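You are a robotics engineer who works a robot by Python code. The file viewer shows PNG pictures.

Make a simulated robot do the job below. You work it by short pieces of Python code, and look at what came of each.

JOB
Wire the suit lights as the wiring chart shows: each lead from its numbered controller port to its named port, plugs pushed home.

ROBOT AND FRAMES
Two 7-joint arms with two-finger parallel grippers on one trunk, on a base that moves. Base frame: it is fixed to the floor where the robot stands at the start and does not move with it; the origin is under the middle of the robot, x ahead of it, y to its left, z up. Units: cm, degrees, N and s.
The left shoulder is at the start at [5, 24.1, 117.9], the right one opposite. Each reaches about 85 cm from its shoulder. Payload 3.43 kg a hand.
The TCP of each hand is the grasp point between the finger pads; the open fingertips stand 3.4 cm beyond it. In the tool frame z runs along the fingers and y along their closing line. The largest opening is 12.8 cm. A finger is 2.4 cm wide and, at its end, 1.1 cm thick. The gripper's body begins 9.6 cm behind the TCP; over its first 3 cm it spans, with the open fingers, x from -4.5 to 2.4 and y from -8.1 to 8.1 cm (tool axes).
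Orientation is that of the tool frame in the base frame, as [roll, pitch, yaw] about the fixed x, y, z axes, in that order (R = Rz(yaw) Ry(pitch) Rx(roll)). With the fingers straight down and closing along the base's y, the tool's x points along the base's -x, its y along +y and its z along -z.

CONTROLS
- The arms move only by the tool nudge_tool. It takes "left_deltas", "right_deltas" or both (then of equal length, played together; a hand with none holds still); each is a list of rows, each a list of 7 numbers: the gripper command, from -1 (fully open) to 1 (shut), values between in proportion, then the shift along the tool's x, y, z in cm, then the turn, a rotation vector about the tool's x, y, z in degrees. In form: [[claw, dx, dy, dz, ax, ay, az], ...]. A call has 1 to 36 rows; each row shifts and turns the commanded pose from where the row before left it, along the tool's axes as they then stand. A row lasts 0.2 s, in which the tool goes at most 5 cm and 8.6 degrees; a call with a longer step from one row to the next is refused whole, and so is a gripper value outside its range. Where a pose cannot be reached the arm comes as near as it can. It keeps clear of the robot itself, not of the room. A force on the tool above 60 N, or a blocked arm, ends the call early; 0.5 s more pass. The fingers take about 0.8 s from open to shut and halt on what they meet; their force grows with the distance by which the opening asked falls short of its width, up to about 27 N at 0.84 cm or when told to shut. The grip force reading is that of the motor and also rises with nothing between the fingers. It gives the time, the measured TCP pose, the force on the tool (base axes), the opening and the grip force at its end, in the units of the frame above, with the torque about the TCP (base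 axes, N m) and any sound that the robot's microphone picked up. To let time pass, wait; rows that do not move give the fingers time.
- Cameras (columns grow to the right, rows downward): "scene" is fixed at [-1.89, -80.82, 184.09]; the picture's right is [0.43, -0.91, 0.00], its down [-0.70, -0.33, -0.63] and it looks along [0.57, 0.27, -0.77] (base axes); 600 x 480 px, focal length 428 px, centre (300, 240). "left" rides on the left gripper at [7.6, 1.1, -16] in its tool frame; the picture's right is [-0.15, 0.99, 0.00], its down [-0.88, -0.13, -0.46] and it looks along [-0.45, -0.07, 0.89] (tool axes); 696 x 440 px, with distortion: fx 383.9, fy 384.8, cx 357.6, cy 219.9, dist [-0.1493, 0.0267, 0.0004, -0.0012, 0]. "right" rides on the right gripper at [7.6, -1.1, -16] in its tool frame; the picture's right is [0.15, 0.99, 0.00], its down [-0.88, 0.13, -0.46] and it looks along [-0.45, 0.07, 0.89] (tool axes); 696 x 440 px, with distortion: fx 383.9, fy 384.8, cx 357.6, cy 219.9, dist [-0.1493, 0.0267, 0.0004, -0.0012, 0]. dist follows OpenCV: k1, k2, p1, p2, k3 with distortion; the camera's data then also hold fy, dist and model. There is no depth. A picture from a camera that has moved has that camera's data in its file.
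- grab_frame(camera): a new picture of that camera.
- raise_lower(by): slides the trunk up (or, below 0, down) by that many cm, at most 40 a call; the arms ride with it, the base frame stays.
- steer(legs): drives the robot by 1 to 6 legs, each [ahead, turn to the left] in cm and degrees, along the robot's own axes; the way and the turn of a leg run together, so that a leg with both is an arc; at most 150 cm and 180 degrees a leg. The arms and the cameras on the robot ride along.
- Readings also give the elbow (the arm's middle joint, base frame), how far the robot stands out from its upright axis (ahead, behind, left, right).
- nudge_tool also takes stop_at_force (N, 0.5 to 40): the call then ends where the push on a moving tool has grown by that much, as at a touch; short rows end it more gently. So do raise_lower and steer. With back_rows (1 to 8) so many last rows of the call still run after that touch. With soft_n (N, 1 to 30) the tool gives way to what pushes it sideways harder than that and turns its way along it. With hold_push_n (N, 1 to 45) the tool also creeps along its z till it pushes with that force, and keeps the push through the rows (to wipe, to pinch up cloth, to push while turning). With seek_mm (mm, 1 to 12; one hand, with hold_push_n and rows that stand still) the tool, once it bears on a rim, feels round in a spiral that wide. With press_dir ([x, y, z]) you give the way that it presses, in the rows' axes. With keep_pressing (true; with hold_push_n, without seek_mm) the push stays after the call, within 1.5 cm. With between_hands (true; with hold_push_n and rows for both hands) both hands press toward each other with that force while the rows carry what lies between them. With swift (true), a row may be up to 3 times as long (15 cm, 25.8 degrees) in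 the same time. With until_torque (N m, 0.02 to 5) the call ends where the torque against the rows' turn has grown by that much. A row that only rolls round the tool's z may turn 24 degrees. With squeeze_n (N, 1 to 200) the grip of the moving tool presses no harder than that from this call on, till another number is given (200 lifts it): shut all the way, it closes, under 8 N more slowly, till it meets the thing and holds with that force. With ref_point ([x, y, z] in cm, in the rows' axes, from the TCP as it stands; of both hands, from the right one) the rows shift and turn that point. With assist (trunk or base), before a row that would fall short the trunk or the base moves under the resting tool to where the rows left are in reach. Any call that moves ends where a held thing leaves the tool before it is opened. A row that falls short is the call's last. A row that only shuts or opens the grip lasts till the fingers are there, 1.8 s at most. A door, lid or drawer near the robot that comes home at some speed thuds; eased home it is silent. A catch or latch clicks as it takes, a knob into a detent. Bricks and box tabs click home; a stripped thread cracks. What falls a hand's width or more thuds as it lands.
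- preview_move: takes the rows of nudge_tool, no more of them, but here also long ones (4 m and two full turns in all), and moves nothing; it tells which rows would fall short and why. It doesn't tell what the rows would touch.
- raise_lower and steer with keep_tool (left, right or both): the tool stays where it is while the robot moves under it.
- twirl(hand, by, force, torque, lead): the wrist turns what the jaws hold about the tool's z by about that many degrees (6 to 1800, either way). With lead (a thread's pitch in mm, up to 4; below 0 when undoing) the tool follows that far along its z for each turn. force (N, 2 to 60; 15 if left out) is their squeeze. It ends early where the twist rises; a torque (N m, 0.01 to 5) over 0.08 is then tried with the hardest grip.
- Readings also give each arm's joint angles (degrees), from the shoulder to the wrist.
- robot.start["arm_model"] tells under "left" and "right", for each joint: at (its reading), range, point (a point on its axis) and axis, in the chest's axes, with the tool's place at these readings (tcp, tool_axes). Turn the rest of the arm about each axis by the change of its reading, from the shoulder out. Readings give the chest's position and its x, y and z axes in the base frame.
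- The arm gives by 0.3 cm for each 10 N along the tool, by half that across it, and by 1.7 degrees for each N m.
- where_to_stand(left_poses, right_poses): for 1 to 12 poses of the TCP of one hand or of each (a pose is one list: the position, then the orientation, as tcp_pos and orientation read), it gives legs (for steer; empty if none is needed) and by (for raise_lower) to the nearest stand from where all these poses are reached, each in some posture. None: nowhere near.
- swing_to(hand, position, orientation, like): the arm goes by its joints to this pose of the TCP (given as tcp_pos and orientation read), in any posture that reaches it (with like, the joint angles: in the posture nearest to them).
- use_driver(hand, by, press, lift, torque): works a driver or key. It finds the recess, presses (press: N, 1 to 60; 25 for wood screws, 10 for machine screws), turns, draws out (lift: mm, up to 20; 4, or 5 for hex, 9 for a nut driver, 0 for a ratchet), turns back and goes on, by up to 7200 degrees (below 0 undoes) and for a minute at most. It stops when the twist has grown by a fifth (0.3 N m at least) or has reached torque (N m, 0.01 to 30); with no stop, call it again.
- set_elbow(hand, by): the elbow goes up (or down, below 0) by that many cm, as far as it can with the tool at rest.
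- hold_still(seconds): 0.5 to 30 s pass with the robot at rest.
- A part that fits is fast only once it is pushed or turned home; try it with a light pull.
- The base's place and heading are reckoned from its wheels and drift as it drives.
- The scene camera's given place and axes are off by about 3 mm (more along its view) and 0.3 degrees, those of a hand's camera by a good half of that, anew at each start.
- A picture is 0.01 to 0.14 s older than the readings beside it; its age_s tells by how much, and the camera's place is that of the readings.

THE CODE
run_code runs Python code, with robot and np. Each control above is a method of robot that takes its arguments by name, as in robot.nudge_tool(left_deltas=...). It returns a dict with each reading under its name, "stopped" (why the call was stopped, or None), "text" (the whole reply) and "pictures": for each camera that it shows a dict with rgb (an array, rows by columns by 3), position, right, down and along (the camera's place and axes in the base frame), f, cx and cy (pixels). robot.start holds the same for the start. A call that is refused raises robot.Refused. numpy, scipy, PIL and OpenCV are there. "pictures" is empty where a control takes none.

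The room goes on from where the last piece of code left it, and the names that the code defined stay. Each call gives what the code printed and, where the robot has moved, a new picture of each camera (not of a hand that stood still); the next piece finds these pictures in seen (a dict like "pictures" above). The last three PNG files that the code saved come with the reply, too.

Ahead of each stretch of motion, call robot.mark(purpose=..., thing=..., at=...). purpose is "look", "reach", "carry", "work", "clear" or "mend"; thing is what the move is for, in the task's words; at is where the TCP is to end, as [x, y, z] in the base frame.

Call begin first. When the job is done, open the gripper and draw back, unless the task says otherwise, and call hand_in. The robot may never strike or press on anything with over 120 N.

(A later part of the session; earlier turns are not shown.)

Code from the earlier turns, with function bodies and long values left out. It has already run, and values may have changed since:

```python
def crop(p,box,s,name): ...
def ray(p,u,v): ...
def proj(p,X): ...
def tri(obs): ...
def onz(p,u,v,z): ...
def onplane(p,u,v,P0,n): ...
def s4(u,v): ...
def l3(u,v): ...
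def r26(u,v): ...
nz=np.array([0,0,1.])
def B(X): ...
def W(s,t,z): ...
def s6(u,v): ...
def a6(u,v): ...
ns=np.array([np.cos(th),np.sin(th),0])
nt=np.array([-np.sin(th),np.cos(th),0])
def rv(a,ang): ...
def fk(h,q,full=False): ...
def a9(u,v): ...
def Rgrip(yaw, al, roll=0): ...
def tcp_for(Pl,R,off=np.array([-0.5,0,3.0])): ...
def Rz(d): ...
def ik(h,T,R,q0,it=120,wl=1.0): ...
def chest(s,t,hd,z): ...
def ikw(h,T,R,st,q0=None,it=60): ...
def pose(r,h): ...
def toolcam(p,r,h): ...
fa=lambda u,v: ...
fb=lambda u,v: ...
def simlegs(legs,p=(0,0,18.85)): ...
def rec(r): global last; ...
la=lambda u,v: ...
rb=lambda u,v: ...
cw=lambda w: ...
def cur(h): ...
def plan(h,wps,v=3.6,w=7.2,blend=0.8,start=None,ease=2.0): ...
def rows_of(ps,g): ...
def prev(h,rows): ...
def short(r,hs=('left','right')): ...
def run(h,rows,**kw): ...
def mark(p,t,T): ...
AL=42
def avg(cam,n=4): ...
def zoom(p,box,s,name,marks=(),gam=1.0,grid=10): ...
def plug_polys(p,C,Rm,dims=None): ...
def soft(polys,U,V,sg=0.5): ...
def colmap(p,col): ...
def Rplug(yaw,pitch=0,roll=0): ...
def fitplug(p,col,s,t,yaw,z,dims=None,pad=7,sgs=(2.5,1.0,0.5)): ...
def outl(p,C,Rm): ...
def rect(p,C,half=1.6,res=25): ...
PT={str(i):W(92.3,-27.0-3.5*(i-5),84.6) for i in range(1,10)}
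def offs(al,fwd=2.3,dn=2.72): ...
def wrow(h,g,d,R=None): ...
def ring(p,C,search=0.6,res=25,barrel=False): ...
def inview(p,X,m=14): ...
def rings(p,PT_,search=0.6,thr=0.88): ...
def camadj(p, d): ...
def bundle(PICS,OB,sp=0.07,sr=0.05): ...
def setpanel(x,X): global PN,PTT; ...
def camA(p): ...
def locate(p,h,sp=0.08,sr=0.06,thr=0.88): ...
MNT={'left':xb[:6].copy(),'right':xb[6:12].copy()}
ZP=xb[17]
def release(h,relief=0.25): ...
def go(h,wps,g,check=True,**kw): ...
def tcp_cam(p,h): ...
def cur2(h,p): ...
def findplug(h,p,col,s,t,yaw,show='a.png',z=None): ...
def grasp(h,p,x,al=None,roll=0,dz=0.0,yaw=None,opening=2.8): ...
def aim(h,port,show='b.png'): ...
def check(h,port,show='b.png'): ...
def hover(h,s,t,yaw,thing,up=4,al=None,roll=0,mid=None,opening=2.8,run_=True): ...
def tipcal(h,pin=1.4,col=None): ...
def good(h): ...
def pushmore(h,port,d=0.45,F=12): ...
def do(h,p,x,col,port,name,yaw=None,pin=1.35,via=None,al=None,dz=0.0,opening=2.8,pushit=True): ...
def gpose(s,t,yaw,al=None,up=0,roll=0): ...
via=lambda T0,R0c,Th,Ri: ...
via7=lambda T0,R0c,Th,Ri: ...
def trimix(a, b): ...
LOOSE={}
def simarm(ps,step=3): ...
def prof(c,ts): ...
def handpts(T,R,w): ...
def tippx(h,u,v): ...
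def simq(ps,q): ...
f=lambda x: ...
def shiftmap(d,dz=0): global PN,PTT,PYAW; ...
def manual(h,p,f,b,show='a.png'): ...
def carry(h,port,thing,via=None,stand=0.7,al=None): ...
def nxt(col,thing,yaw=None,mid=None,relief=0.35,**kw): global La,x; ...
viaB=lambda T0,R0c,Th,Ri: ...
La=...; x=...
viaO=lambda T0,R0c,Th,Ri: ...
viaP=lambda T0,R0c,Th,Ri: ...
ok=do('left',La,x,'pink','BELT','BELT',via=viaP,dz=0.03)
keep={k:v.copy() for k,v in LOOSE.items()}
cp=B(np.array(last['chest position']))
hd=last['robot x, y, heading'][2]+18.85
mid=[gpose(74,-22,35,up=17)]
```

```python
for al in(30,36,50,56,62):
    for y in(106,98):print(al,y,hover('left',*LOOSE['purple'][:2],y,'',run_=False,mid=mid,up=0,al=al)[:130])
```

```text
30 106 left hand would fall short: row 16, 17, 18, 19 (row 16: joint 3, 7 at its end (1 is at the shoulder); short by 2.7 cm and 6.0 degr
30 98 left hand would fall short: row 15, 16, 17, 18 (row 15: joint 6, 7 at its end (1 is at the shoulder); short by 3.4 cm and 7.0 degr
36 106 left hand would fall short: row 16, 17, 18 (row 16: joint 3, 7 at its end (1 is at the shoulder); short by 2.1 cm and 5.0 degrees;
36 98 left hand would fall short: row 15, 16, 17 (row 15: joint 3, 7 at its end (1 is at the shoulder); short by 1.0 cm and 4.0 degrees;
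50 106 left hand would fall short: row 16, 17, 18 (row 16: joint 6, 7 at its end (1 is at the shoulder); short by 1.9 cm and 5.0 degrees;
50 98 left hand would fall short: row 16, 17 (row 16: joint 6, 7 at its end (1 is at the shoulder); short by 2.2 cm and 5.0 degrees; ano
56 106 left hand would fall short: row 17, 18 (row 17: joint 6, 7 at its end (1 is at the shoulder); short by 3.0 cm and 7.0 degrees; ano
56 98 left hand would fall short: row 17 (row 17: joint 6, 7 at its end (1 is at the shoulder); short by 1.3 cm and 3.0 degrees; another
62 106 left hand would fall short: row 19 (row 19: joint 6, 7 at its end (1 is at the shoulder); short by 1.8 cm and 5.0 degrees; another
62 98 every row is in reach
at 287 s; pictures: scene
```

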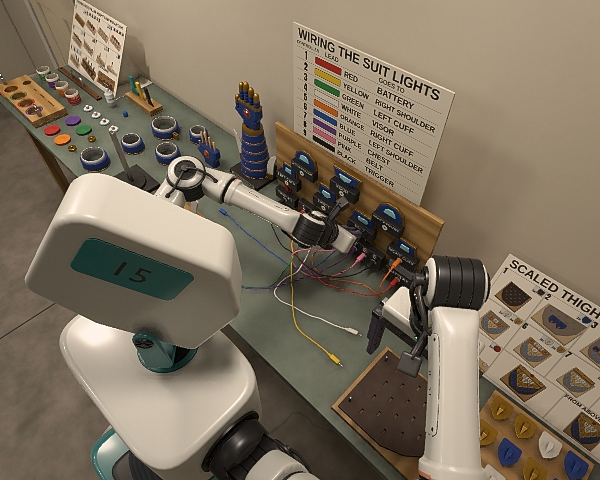

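```python
c0=np.array(last['chest position']);C0=np.array(last['chest axes']).T
T0,R0c=cur('left');Ty,Ry=gpose(*LOOSE['yellow'][:2],-89);Ri=Rgrip(PYAW,AL);tipT=np.array([1.45,0.04,5.58]);Tr=PT['RSH']-0.7*PN-Ri@tipT
pa=plan('left',[(T0-R0c[:,2]*2+nz*2.5,R0c,2.0),gpose(76,-40,-35,up=16),(Ty+4*nz,Ry),(Ty,Ry)])
pb_=plan('left',[(Ty+nz*6,Ry,2.5),(Tr-PN*5+nz*0.5,Ri),(Tr,Ri)],start=pa[-1])
Tp_,Rp_=gpose(*LOOSE['purple'][:2],104)
pc=plan('left',[(Tr-Ri[:,2]*2+nz*2.5,Ri),gpose(72,-22,40,up=20),(Tp_,Rp_)],start=pb_[-1])
simarm(pa+pb_+pc,3)
ch=pa[::2]+pa[-1:]+pb_[1::2]+pb_[-1:]+pc[2::3]+pc[-1:];print(len(ch),prev('left',rows_of(ch,0)))
```

```text
[ 87.89 -32.8   95.3 ] [ 106.   17. -107.   92. -124.   67.   86.] elbow [ 57.75  -6.87 117.19] wrist [ 70.5  -33.43 111.23] 0.0
[ 86.   -33.16  98.48] [ 109.   19. -105.   96. -121.   69.   84.] elbow [ 56.95  -5.82 118.8 ] wrist [ 68.59 -33.18 114.4 ] 0.0
[ 79.49 -36.07  99.16] [ 110.   27. -102.  111. -121.   62.   76.] elbow [ 55.14  -1.71 118.97] wrist [ 62.92 -30.48 115.  ] 0.0
[ 73.15 -39.5   97.93] [ 108.   33. -101.  121. -118.   51.   60.] elbow [ 54.03   1.03 117.49] wrist [ 59.7  -28.25 113.71] 0.0
[ 68.96 -43.29  93.31] [ 102.   33. -104.  120. -112.   36.   37.] elbow [ 54.74   1.07 114.61] wrist [ 60.54 -27.9  109.1 ] 0.0
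[ 64.94 -47.02  88.44] [  96.   28. -107.  113.  -90.   27.   -1.] elbow [ 56.43  -1.23 111.91] wrist [ 62.59 -29.64 104.23] 0.0
[ 63.66 -48.2   83.17] [  87.   26. -106.  108.  -86.   27.  -16.] elbow [ 57.07  -2.52 107.44] wrist [ 63.34 -30.67  98.95] 0.0
[ 63.67 -48.2   85.56] [  88.   27. -103.  109.  -85.   30.  -15.] elbow [ 56.92  -2.1  108.18] wrist [ 63.33 -30.66 101.35] 0.0
[ 65.68 -47.31  90.84] [  96.   28. -102.  114.  -95.   31.    8.] elbow [ 56.37  -1.17 112.2 ] wrist [ 62.14 -30.13 106.63] 0.0
[ 69.65 -45.57  94.2 ] [  99.   28.  -99.  118. -116.   42.   44.] elbow [ 56.19  -1.23 113.85] wrist [ 60.25 -30.76 109.98] 0.0
[ 73.63 -43.82  97.54] [ 102.   24.  -95.  116. -123.   59.   66.] elbow [ 56.95  -3.45 115.42] wrist [ 59.57 -33.32 113.32] 0.0
[ 77.61 -42.07 100.88] [ 106.   16.  -93.  107. -122.   74.   80.] elbow [ 57.68  -7.38 117.98] wrist [ 60.74 -37.26 116.67] 0.0
[ 82.87 -40.61 103.35] [ 109.    8.  -95.   91. -119.   81.   85.] elbow [ 58.02 -11.68 119.65] wrist [ 65.32 -40.84 119.13] 0.0
[ 85.99 -40.43 103.23] [ 109.    6.  -96.   84. -118.   78.   82.] elbow [ 58.21 -12.73 119.4 ] wrist [ 68.46 -40.99 119.01] 0.0
[ 82.66 -38.19 106.3 ] [ 114.    9.  -95.   90. -114.   85.   87.] elbow [ 57.05 -11.4  122.01] wrist [ 65.25 -40.32 122.09] 0.0
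[ 76.13 -30.62 104.79] [ 118.   15.  -98.  106. -109.   99.  108.] elbow [ 55.63  -8.21 123.63] wrist [ 60.12 -37.78 120.58] 0.0
[ 69.78 -23.22 102.24] [ 121.   20. -103.  117. -101.  108.  130.] elbow [ 54.3   -5.77 124.6 ] wrist [ 56.77 -35.   118.02] 0.0
[ 64.59 -17.58  96.1 ] [ 119.   20. -113.  122.  -93.  110.  154.] elbow [ 54.85  -5.44 123.4 ] wrist [ 56.52 -33.16 111.89] 0.0
[ 59.51 -12.1   89.64] [ 115.   22. -124.  124.  -87.  106.  172.] elbow [ 55.37  -3.96 121.08] wrist [ 57.47 -29.53 105.42] 0.6
[54.85 -7.08 83.71] [ 123.   13. -147.  123.  -76.   80.  172.] elbow [ 55.02  -8.57 124.89] wrist [ 58.34 -25.59 100.34] 6.4
[54.43 -6.63 83.17] [ 123.   12. -147.  123.  -75.   78.  172.] elbow [ 55.11  -8.74 124.81] wrist [ 58.27 -25.7  100.19] 7.9
29 left hand would fall short: row 27, 28 (row 27: joint 3, 7 at its end (1 is at the shoulder); short by 4.4 cm and 9.0 degrees; another posture of the arm reaches the last pose; with assist the robot looks for a place from which the rows are in reach)
at 287 s; pictures: scene
```

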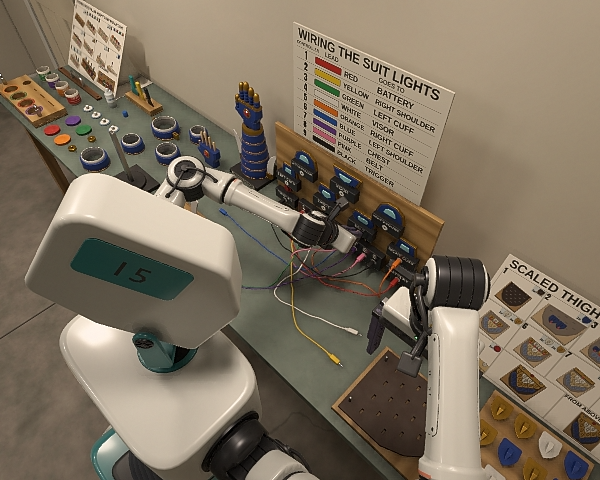

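```python
def viaY(T0_,R0_,Th,Ri_,a1=5,y1=-80,a2=12,y2=-45):
    return [(T0_+nz*5,Rgrip(-87,30),2.5),(T0_+W(2,1,13),Rgrip(y1,a1)),(T0_+W(8,3,18),Rgrip(y2,a2)),(Th-PN*5+nz*0.8,Ri_)]
for prm in[(5,-80,8,-45),(0,-82,5,-50),(10,-80,10,-45)]:
    pb_=plan('left',viaY(Ty,Ry,Tr,Ri,*prm)+[(Tr,Ri)],start=pa[-1])
    q=simq(pa,last['left_joint angles'])[0];o=[]
    for T,R in pb_:
        q,e,m=ik('left',C0.T@(T-c0),C0.T@R,q,18,0.2);o.append(np.round(q[4:]).astype(int).tolist())
    print(prm,len(pb_),o[::2])
    ch=pa[::4]+pa[-1:]+pb_[1::1][:14]+pb_[16::3]+pb_[-1:]+pc[3::4]+pc[-1:];print(len(ch),prev('left',rows_of(ch,0)))
```

```text
(5, -80, 8, -45) 23 [[-86, 27, -16], [-85, 25, -19], [-80, 17, -27], [-73, 11, -38], [-58, -20, -37], [-29, -39, -52], [-7, -52, -58], [18, -56, -62], [42, -58, -68], [63, -62, -78], [74, -67, -88], [73, -67, -94]]
30 every row is in reach
(0, -82, 5, -50) 24 [[-86, 27, -16], [-85, 25, -19], [-77, 18, -30], [-65, 17, -51], [-65, 7, -50], [-42, -27, -52], [-18, -44, -62], [7, -52, -66], [30, -58, -70], [52, -62, -77], [68, -69, -85], [71, -70, -93]]
30 every row is in reach
(10, -80, 10, -45) 23 [[-86, 27, -16], [-85, 25, -18], [-81, 18, -24], [-84, 7, -21], [-132, 25, 18], [-152, 44, 31], [-164, 63, 38], [-164, 80, 47], [-161, 94, 55], [-155, 103, 62], [-149, 103, 65], [-145, 96, 66]]
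30 every row is in reach
at 287 s; pictures: scene
```

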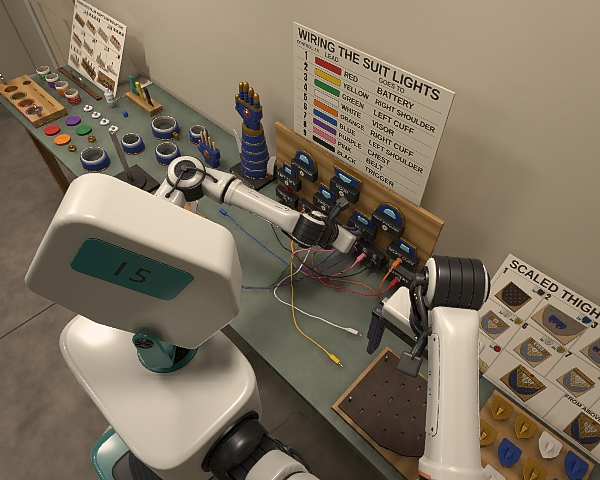

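```python
nxt('yellow','yellow lead, RIGHT SHOULDER plug',mid=[gpose(76,-40,-35,up=16)])
```

```text
every row is in reach
t 287.7 stopped None chestz 109.59
left tcp [ 88.19 -32.72  95.25] zdir [ 0.74  0.03 -0.67] ydir [ 0.04 -1.   -0.  ] F [0.28 0.1  1.5 ] w 2.27 gf 0.1 q [105.7, 16.8, -107.6, 91.2, -124.4, 66.8, 86.4]
["left joints allow a turn about the tool's z of: [270.0, -120.0]"]
t 291.4 stopped None chestz 109.48
left tcp [ 63.65 -48.32  87.25] zdir [ 0.02 -0.75 -0.67] ydir [-1.   -0.02  0.  ] F [ 0.12  0.25 -0.2 ] w 2.79 gf 0.1 q [97.1, 24.8, -110.1, 110.3, -77.3, 24.3, -15.8]
["left joints allow a turn about the tool's z of: [150.0, -310.0]"]
yellow plug at [ 63.65 -50.66 -89.38]
at 291 s; pictures: scene, left, a.png
```

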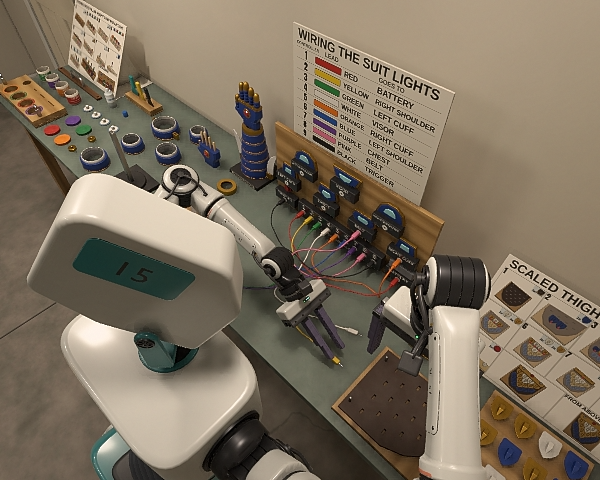

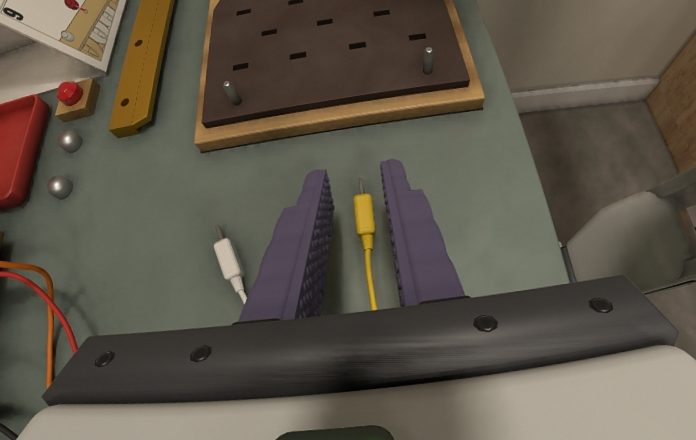

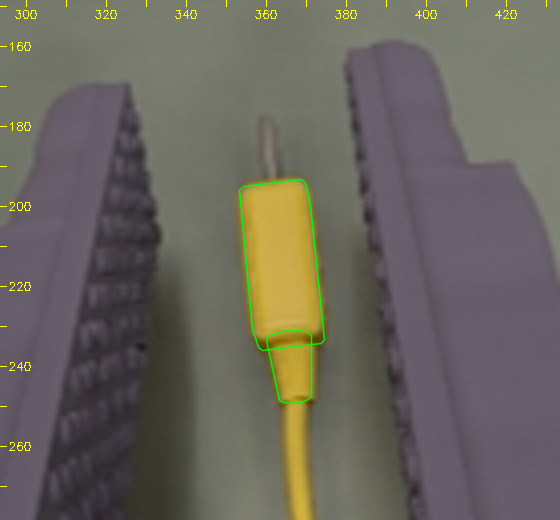

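```python
LOOSE['white']=findplug('left',La,'white',*LOOSE['white'],show=None)
viaYY=lambda T0_,R0_,Th,Ri_:[(T0_+nz*5+W(.5,.5,0),Rgrip(-87,30),2.5),(T0_+W(3,2,13),Rgrip(-80,8)),(T0_+W(8.5,3.5,18),Rgrip(-45,10)),(Th-PN*5+nz*0.8,Ri_)]
ok=do('left',La,x,'yellow','RSH','RIGHT SHOULDER',via=viaYY,dz=0.03);print(ok)
```

```text
white plug at [ 72.86 -48.6  -65.58]
t 293.4 stopped None chestz 109.48
left tcp [ 63.52 -48.16  83.09] zdir [ 0.01 -0.74 -0.67] ydir [-1.   -0.01 -0.  ] F [0.94 1.27 0.2 ] w 1.07 gf 27.3 q [92.2, 23.9, -112.1, 107.7, -79.7, 22.2, -19.3]
["left joints allow a turn about the tool's z of: [150.0, -320.0]"]
front shift 0.28 contrast 0.9
tip cam [-0.3  -4.42 22.16] tool [1.6  0.04 5.69] px [352.44 143.7 ]
t 298.6 stopped None chestz 109.49
left tcp [ 85.71 -40.44 103.23] zdir [ 0.75  0.02 -0.67] ydir [ 0.03 -1.   -0.  ] F [ 0.07 -0.51  0.  ] w 1.06 gf 26.9 q [132.1, -2.7, -125.8, 84.4, 86.5, -53.8, -90.5]
["left joints allow a turn about the tool's z of: [80.0, -310.0]"]
locate ['CHEST', 'VISOR', 'RSH'] [ 0.11  0.02 -0.02 -0.01  0.04 -0.01] rms px 0.07
port-tip [ 0.87  0.1  -0.03]
t 302.6 stopped None chestz 109.52
left tcp [ 87.97 -40.38 103.29] zdir [ 0.73  0.03 -0.68] ydir [ 0.03 -1.   -0.  ] F [-16.92   0.04   0.5 ] w 1.06 gf 27.1 q [128.6, -3.2, -125.3, 77.5, 88.3, -54.0, -96.5]
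["left joints allow a turn about the tool's z of: [70.0, -270.0]", 'heard: snap']
locate ['CHEST', 'VISOR'] [-0.05  0.13 -0.07 -0.05 -0.03 -0.03] rms px 0.08
port-tip [-1.33 -0.05 -0.02]
depth 1.34 of 1.35 snap True
True
at 303 s; pictures: scene, left, a.png, b.png, c.png
```

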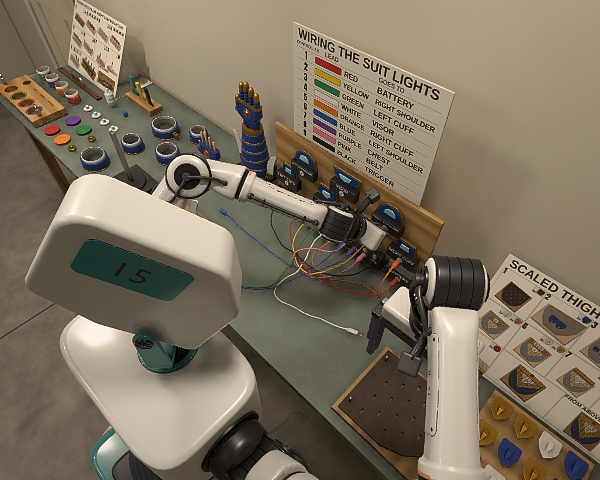

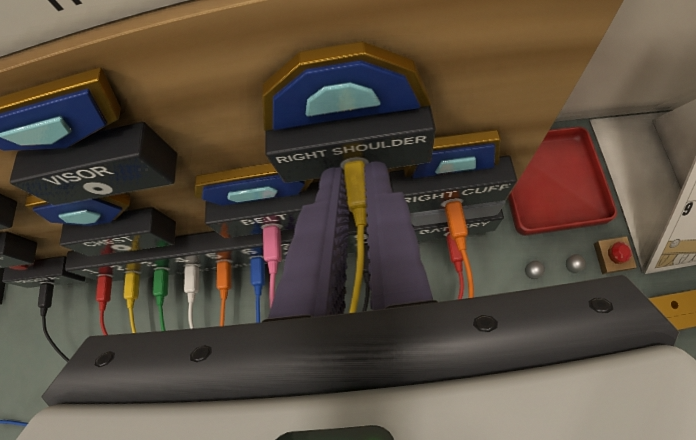

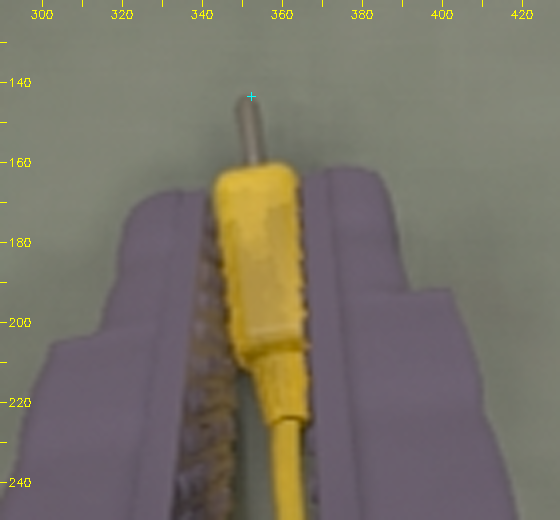

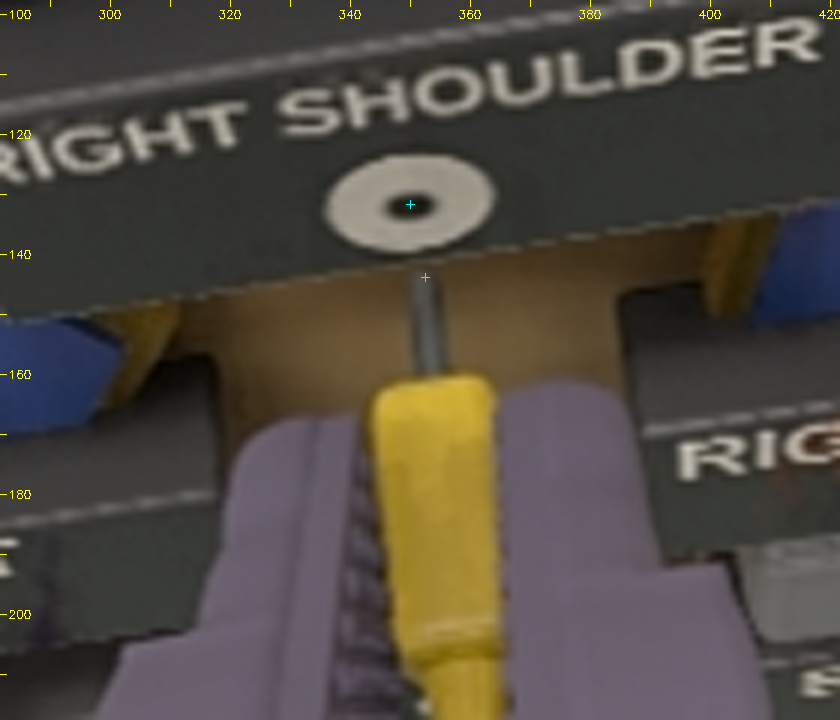

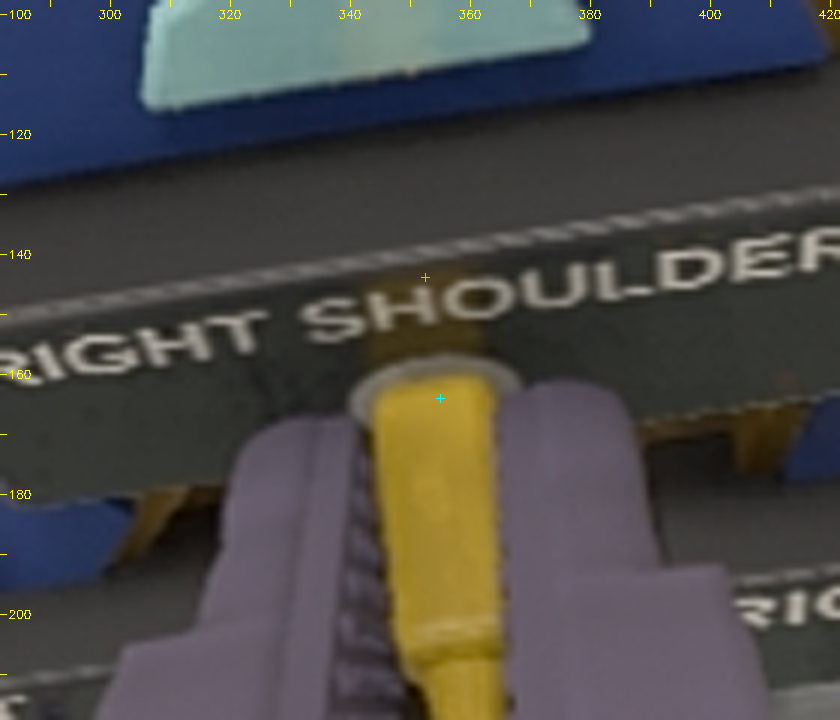

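```python
nxt('purple','purple lead, CHEST plug',yaw=105,mid=[gpose(74,-25,35,up=21)],relief=0.4)
```

```text
every row is in reach
t 303.6 stopped None chestz 109.33
left tcp [ 88.3  -40.32 103.2 ] zdir [ 0.74  0.02 -0.67] ydir [ 0.03 -1.   -0.  ] F [-0.38  0.5   0.8 ] w 2.27 gf 0.0 q [128.6, -3.2, -125.7, 78.0, 87.0, -53.6, -95.3]
["left joints allow a turn about the tool's z of: [70.0, -270.0]"]
t 308.1 stopped None chestz 109.38
left tcp [54.37 -6.61 87.05] zdir [-0.19  0.72 -0.67] ydir [0.97 0.26 0.  ] F [ 0.54  0.29 -0.3 ] w 2.79 gf 0.0 q [121.6, 25.8, -139.5, 124.8, 102.3, -94.8, 4.4]
["left joints allow a turn about the tool's z of: [180.0, -170.0]"]
purple plug at [ 53.76  -3.43 107.29]
at 308 s; pictures: scene, left, a.png
```

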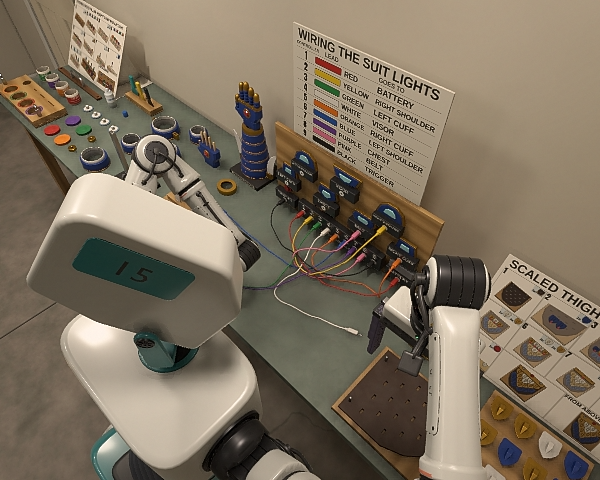

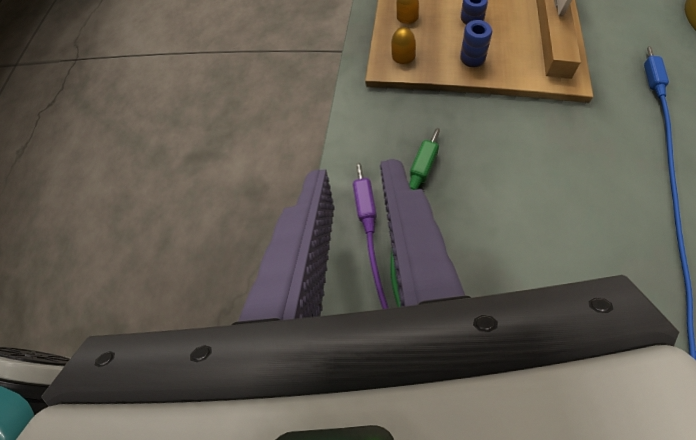

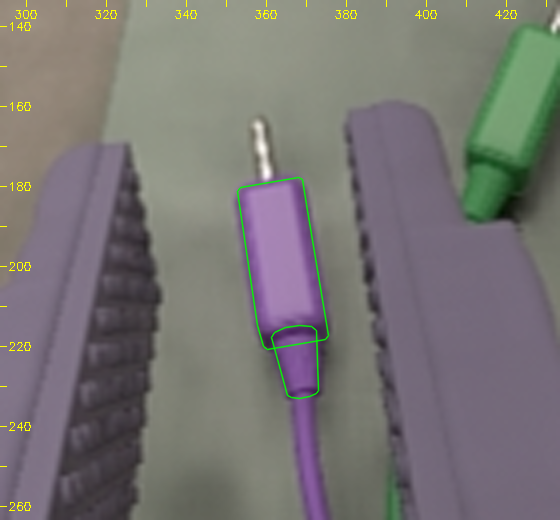

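```python
c=camadj(La,MNT['left']);X=B(onz(c,424,160,ZP));LOOSE['green']=findplug('left',La,'green',X[0],X[1],73,show=None)
Rp_=Rplug(x[2])
for q_ in[(412,188),(392,255),(395,290)]:print(Rp_.T@(onz(c,*q_,80.3)-W(x[0],x[1],80.3)))
viaU=lambda T0,R0c,Th,Ri:[(T0+nz*6+ns*1.5,R0c,2.5),(W(68,-14,96),Rgrip(45,AL)),(Th-PN*5+nz*0.8,Ri,3.0)]
ok=do('left',La,x,'purple','CHEST','CHEST',via=viaU,dz=0.04,opening=2.1);print(ok)
```

```text
green plug at [57.3  -0.16 75.73]
[ 0.34 -3.22  0.  ]
[-3.91 -1.16  0.  ]
[-6.09 -0.98  0.  ]
t 310.0 stopped None chestz 109.57
left tcp [54.55 -5.82 83.33] zdir [-0.22  0.71 -0.67] ydir [ 0.95  0.3  -0.  ] F [ 0.66 -0.09  0.2 ] w 1.12 gf 27.0 q [113.4, 27.8, -139.5, 121.5, 96.9, -95.1, 6.9]
["left joints allow a turn about the tool's z of: [180.0, -160.0]"]
front shift 0.18 contrast 0.58
tip cam [-0.3  -4.42 22.17] tool [1.6  0.04 5.69] px [352.43 143.57]
t 315.1 stopped None chestz 109.83
left tcp [ 85.04 -19.45  95.12] zdir [ 0.74  0.03 -0.67] ydir [ 0.03 -1.   -0.  ] F [0.32 0.   0.9 ] w 1.12 gf 27.4 q [119.6, 36.6, -125.3, 108.4, 54.9, -53.9, -92.1]
["left joints allow a turn about the tool's z of: [90.0, -350.0]"]
locate ['LCUFF', 'CHEST', 'LSH'] [ 0.07  0.09 -0.15 -0.02  0.08  0.01] rms px 0.21
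port-tip [0.85 0.09 0.01]
t 319.3 stopped stopped in row 17 (left hand): the force on the tool changed by as much as was asked; the commanded pose now lies on the row's line, as far along as the tool got chestz 109.83
left tcp [ 87.27 -19.27  95.41] zdir [ 0.74  0.03 -0.67] ydir [ 0.04 -1.   -0.01] F [-4.59  1.07  2.2 ] w 1.12 gf 27.5 q [118.3, 34.7, -124.6, 102.6, 58.1, -51.8, -96.3]
["left joints allow a turn about the tool's z of: [90.0, -350.0]", 'heard: snap', "stopped in row 17 (left hand): the force on the tool changed by as much as was asked; the commanded pose now lies on the row's line, as far along as the tool got"]
locate ['LCUFF', 'LSH'] [-0.07  0.08 -0.04  0.    0.07 -0.04] rms px 0.27
port-tip [-1.38 -0.04 -0.14]
depth 1.38 of 1.35 snap True
True
at 319 s; pictures: scene, left, a.png, b.png, c.png
```

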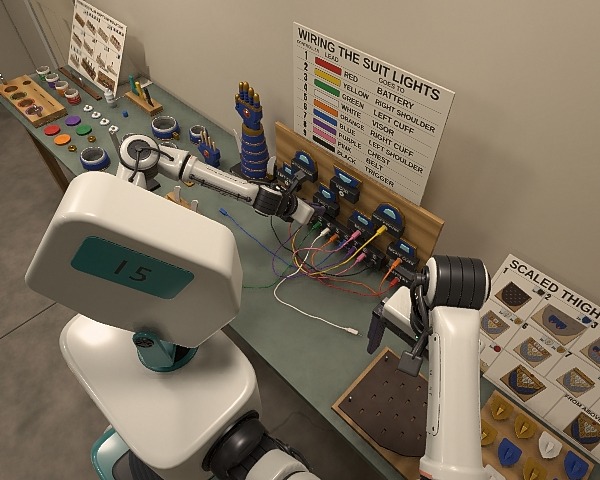

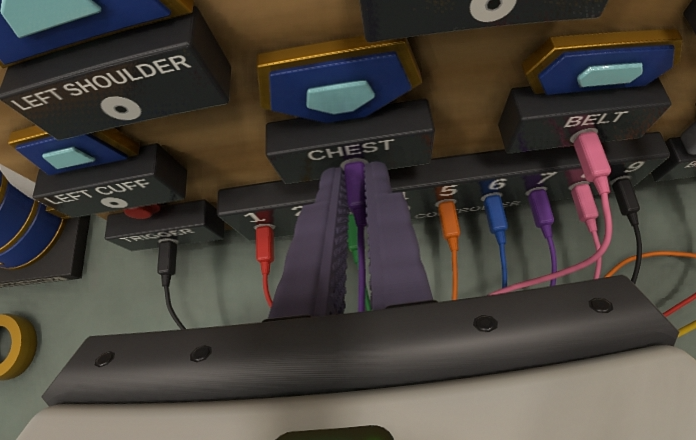

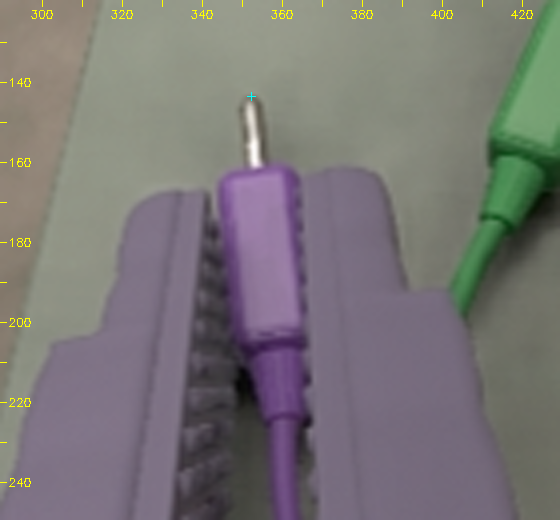

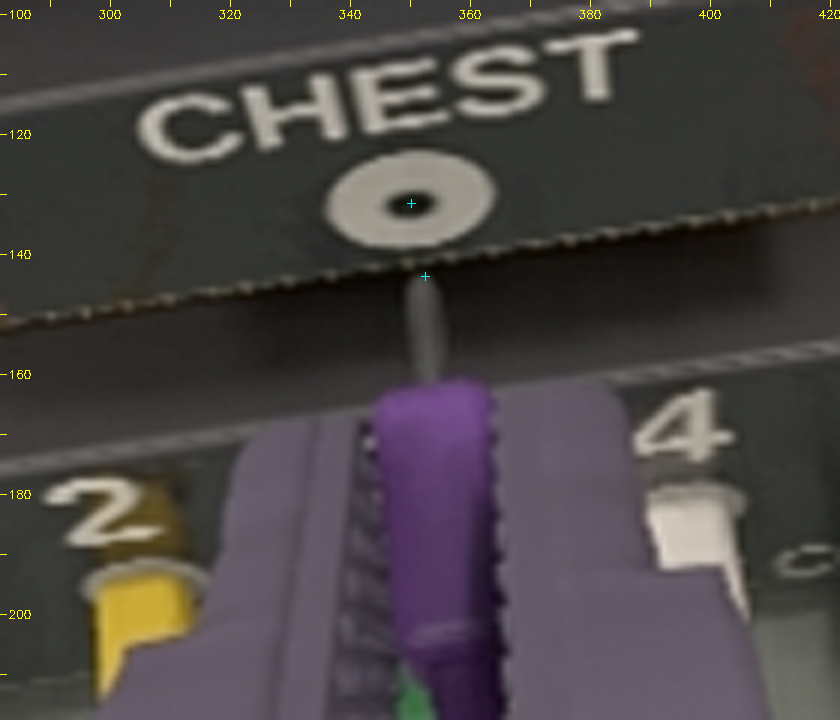

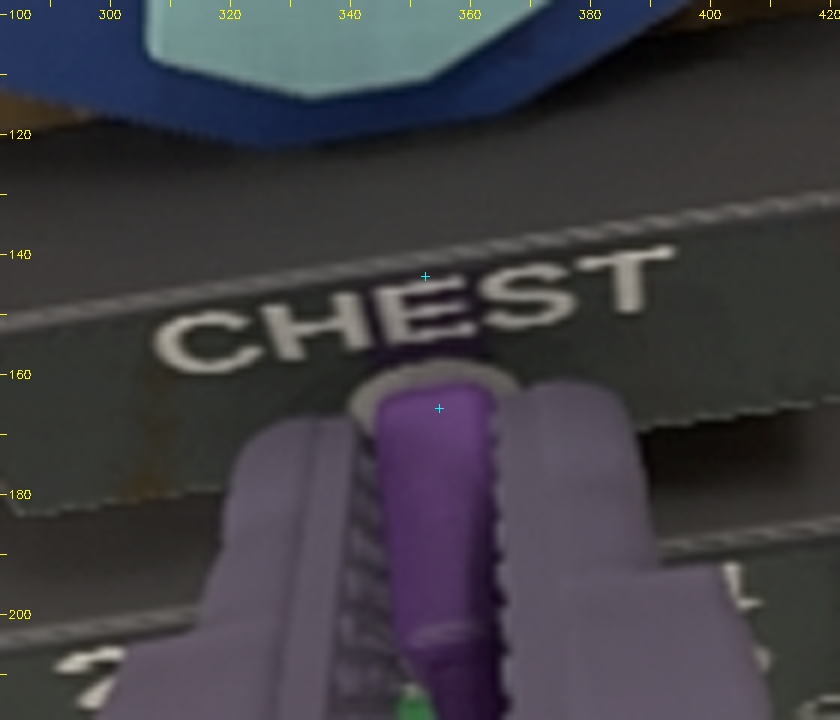

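```python
rel=lambda:float(np.clip(-np.array(last['left_contact_force'])@PN*0.025,0.03,0.42))
nxt('blue','blue lead, LEFT SHOULDER plug',mid=[gpose(78,-5,50,up=14)],relief=rel())
```

```text
every row is in reach
t 320.1 stopped None chestz 109.82
left tcp [ 87.32 -19.23  95.24] zdir [ 0.74  0.03 -0.67] ydir [ 0.03 -1.   -0.  ] F [ 0.16 -0.47 -0.1 ] w 2.27 gf 0.2 q [118.1, 34.9, -124.7, 102.7, 57.4, -51.6, -95.8]
["left joints allow a turn about the tool's z of: [90.0, -350.0]"]
t 324.0 stopped None chestz 109.84
left tcp [75.13  7.71 87.07] zdir [-0.03  0.74 -0.67] ydir [ 1.    0.04 -0.  ] F [-0.28 -0.73  0.4 ] w 2.77 gf 0.1 q [106.9, 39.0, -129.7, 84.7, 70.8, -95.8, -45.8]
["left joints allow a turn about the tool's z of: [120.0, -230.0]"]
blue plug at [74.83 10.21 91.77]
at 324 s; pictures: scene, left, a.png
```

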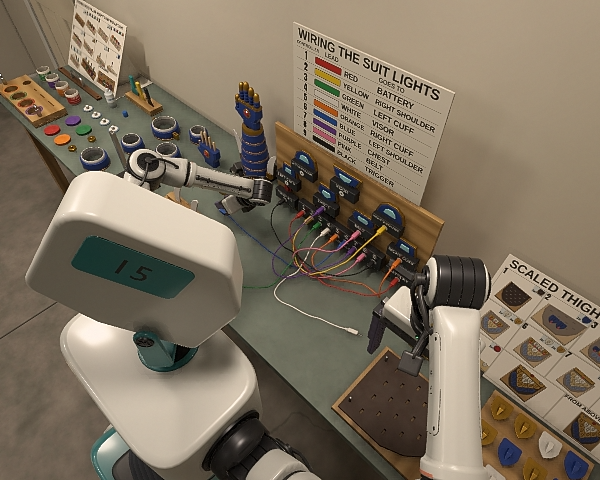

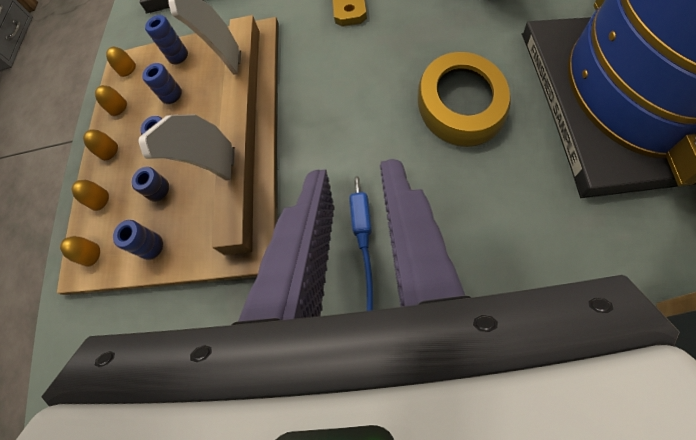

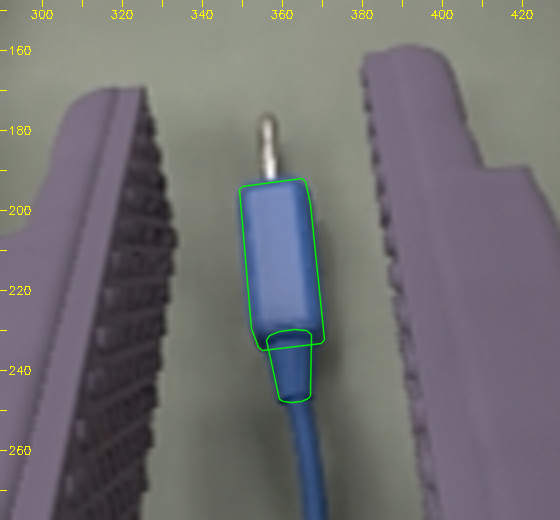

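```python
viaBl=lambda T0,R0c,Th,Ri:[(T0+nz*6-nt*2.5,R0c,2.5),(W(77.5,-4,99),Rgrip(40,AL)),(Th-PN*4.5+nz*0.5,Ri,3.0)]
ok=do('left',La,x,'blue','LSH','LEFT SHOULDER',via=viaBl,dz=0.04);print(ok)
```

```text
t 325.9 stopped None chestz 109.96
left tcp [74.84  7.78 83.29] zdir [-0.02  0.74 -0.67] ydir [1.   0.03 0.  ] F [-0.25  0.12  0.4 ] w 1.1 gf 27.1 q [100.9, 39.4, -127.9, 83.9, 67.1, -93.6, -43.6]
["left joints allow a turn about the tool's z of: [130.0, -230.0]"]
front shift 0.22 contrast 0.56
tip cam [-0.27 -4.26 22.25] tool [1.42 0.04 5.7 ] px [352.92 146.61]
t 330.4 stopped None chestz 109.96
left tcp [ 84.8  -10.45 103.26] zdir [ 0.75  0.02 -0.67] ydir [ 0.03 -1.   -0.  ] F [ 0.86 -0.66 -0.2 ] w 1.1 gf 27.3 q [124.0, 53.0, -116.7, 106.6, 68.1, -56.8, -118.4]
["left joints allow a turn about the tool's z of: [60.0, -300.0]"]
locate ['LCUFF', 'LSH', 'VISOR'] [ 0.16  0.06 -0.06 -0.02  0.11 -0.02] rms px 0.17
port-tip [0.89 0.13 0.1 ]
t 334.2 stopped None chestz 109.86
left tcp [ 87.16 -10.38 103.46] zdir [ 0.74  0.03 -0.67] ydir [ 0.03 -1.   -0.  ] F [-12.87  -0.69   1.4 ] w 1.1 gf 26.6 q [123.1, 49.4, -117.3, 100.0, 71.4, -54.6, -121.8]
["left joints allow a turn about the tool's z of: [50.0, -300.0]", 'heard: snap']
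locate ['LCUFF', 'VISOR'] [-0.07  0.12 -0.05 -0.04 -0.01 -0.03] rms px 0.06
port-tip [-1.4   0.07  0.01]
depth 1.39 of 1.35 snap True
True
at 334 s; pictures: scene, left, a.png, b.png, c.png
```

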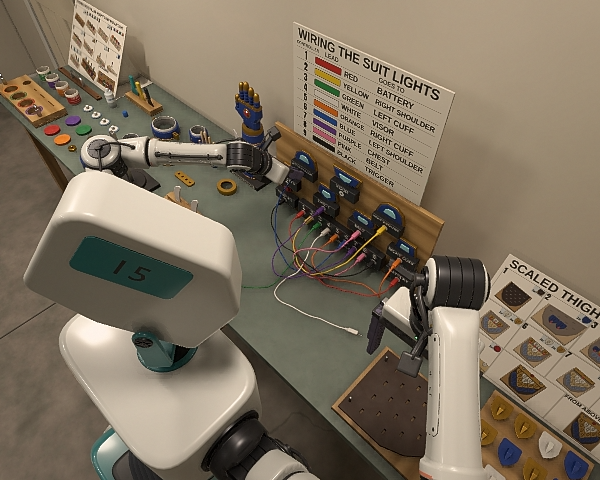

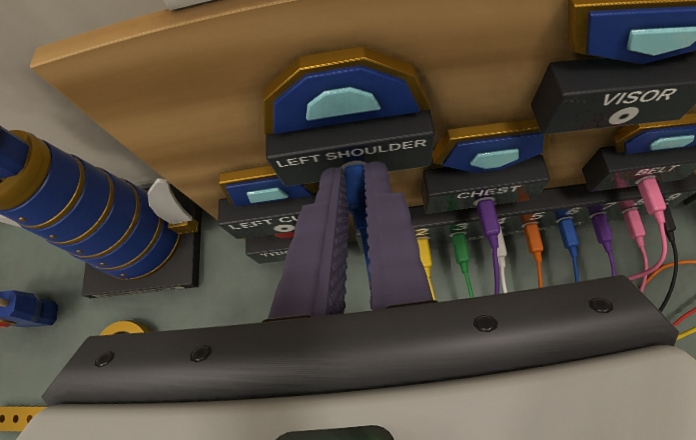

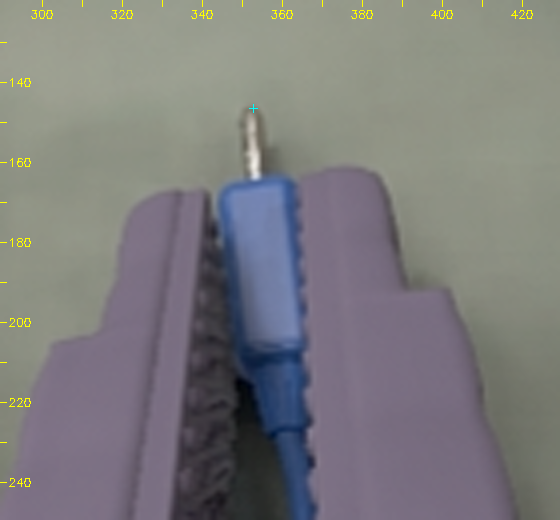

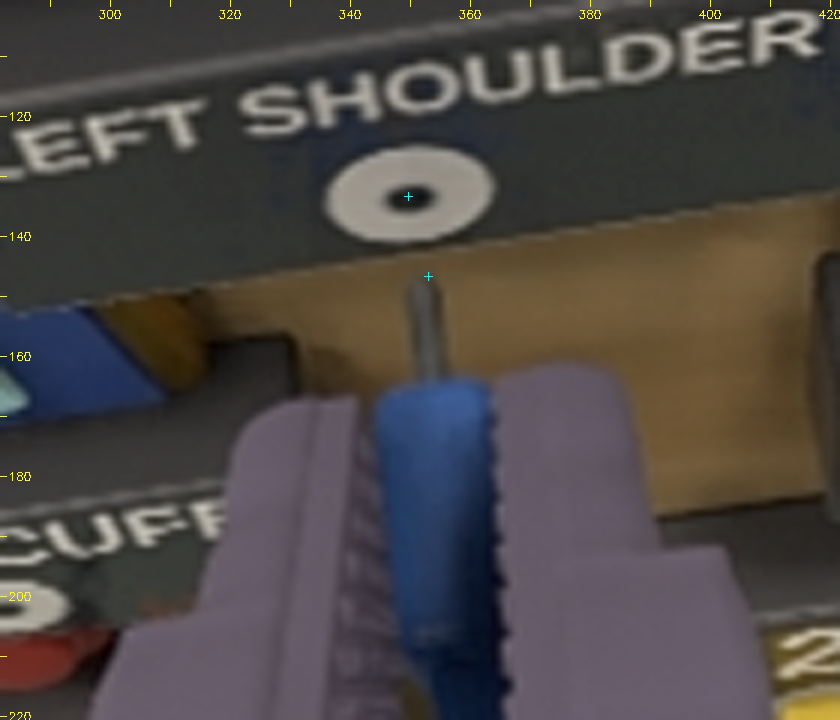

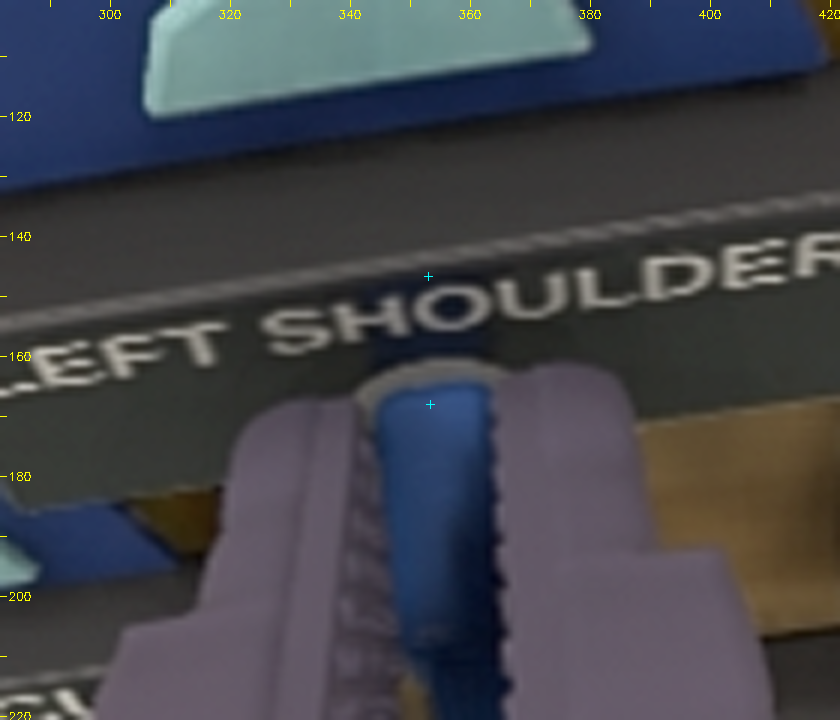

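```python
nxt('green','green lead, LEFT CUFF plug',yaw=78,mid=[gpose(73,-7,40,up=22)],relief=rel())
```

```text
every row is in reach
t 335.2 stopped None chestz 109.87
left tcp [ 87.5  -10.31 103.34] zdir [ 0.74  0.02 -0.67] ydir [ 0.03 -1.   -0.  ] F [-0.13  0.38 -0.2 ] w 2.29 gf 0.2 q [122.9, 49.5, -117.3, 99.9, 70.6, -54.2, -121.4]
["left joints allow a turn about the tool's z of: [50.0, -300.0]"]
t 338.8 stopped None chestz 109.79
left tcp [56.55 -2.52 87.21] zdir [ 0.16  0.73 -0.67] ydir [ 0.98 -0.21  0.  ] F [ 0.1 -0.6  0.3] w 2.79 gf 0.1 q [114.0, 44.4, -132.6, 138.7, 71.0, -107.7, -13.3]
["left joints allow a turn about the tool's z of: [160.0, -190.0]"]
green plug at [57.13  0.19 77.6 ]
at 339 s; pictures: scene, left, a.png
```

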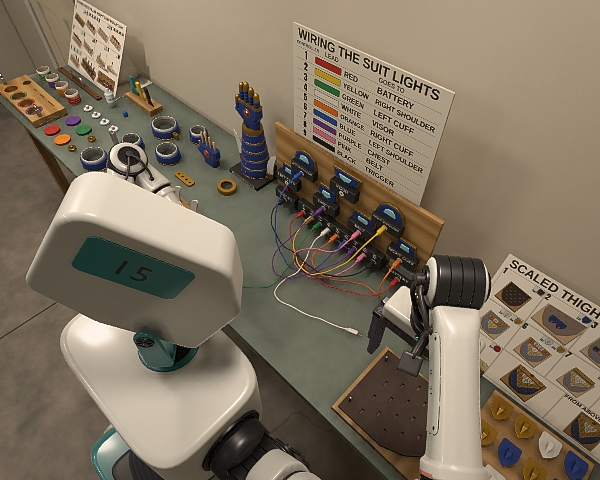

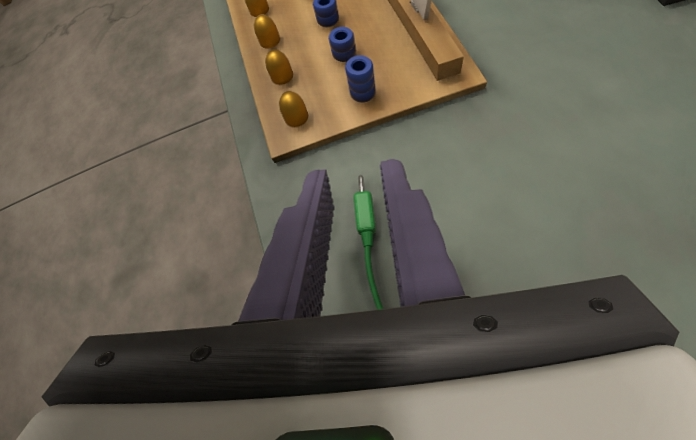

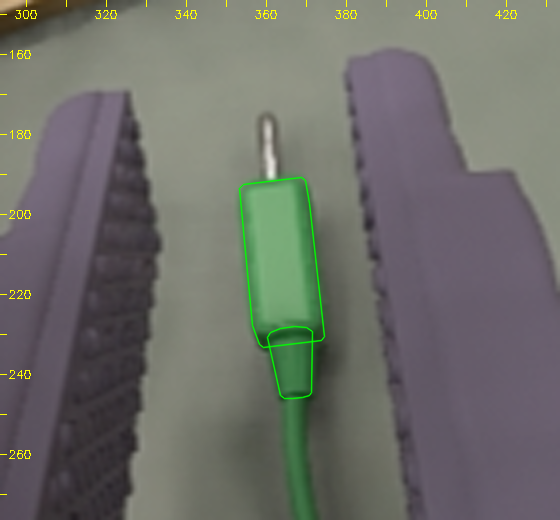

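```python
viaG=lambda T0,R0c,Th,Ri:[(T0+nz*6+ns*2,R0c,2.5),(W(71,-2,95),Rgrip(25,AL)),(Th-PN*4.5+nz*0.5+PTT*0.6,Ri,3.0)]
ok=do('left',La,x,'green','LCUFF','LEFT CUFF',via=viaG,dz=0.04);print(ok)
```

```text
t 340.7 stopped None chestz 109.79
left tcp [56.7  -2.25 83.19] zdir [ 0.16  0.72 -0.67] ydir [ 0.98 -0.22 -0.01] F [ 0.1  -0.28 -0.1 ] w 1.1 gf 27.0 q [107.6, 42.9, -135.6, 135.8, 64.7, -104.8, -11.2]
["left joints allow a turn about the tool's z of: [160.0, -190.0]"]
front shift -0.02 contrast 0.5
tip cam [-0.28 -4.26 22.09] tool [1.49 0.04 5.55] px [352.72 146.21]
t 345.0 stopped None chestz 109.94
left tcp [84.85 -3.87 95.4 ] zdir [ 0.74  0.03 -0.67] ydir [ 0.04 -1.    0.  ] F [ 0.35 -0.41  0.4 ] w 1.11 gf 27.5 q [117.1, 61.8, -122.0, 106.0, 59.1, -46.6, -120.2]
["left joints allow a turn about the tool's z of: [60.0, -300.0]"]
locate ['LCUFF'] [ 0.14 -0.05 -0.01  0.01  0.02  0.01] rms px 0.03
port-tip [ 0.76 -0.08 -0.09]
t 348.6 stopped None chestz 109.96
left tcp [86.99 -3.82 95.31] zdir [ 0.74  0.03 -0.67] ydir [ 0.04 -1.    0.  ] F [-13.75  -1.21   3.1 ] w 1.1 gf 27.1 q [115.4, 57.9, -121.3, 100.0, 62.6, -44.8, -123.0]
["left joints allow a turn about the tool's z of: [60.0, -310.0]", 'heard: snap']
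no rings
port-tip [-1.42 -0.04  0.05]
depth 1.43 of 1.35 snap True
True
at 349 s; pictures: scene, left, a.png, b.png, c.png
```

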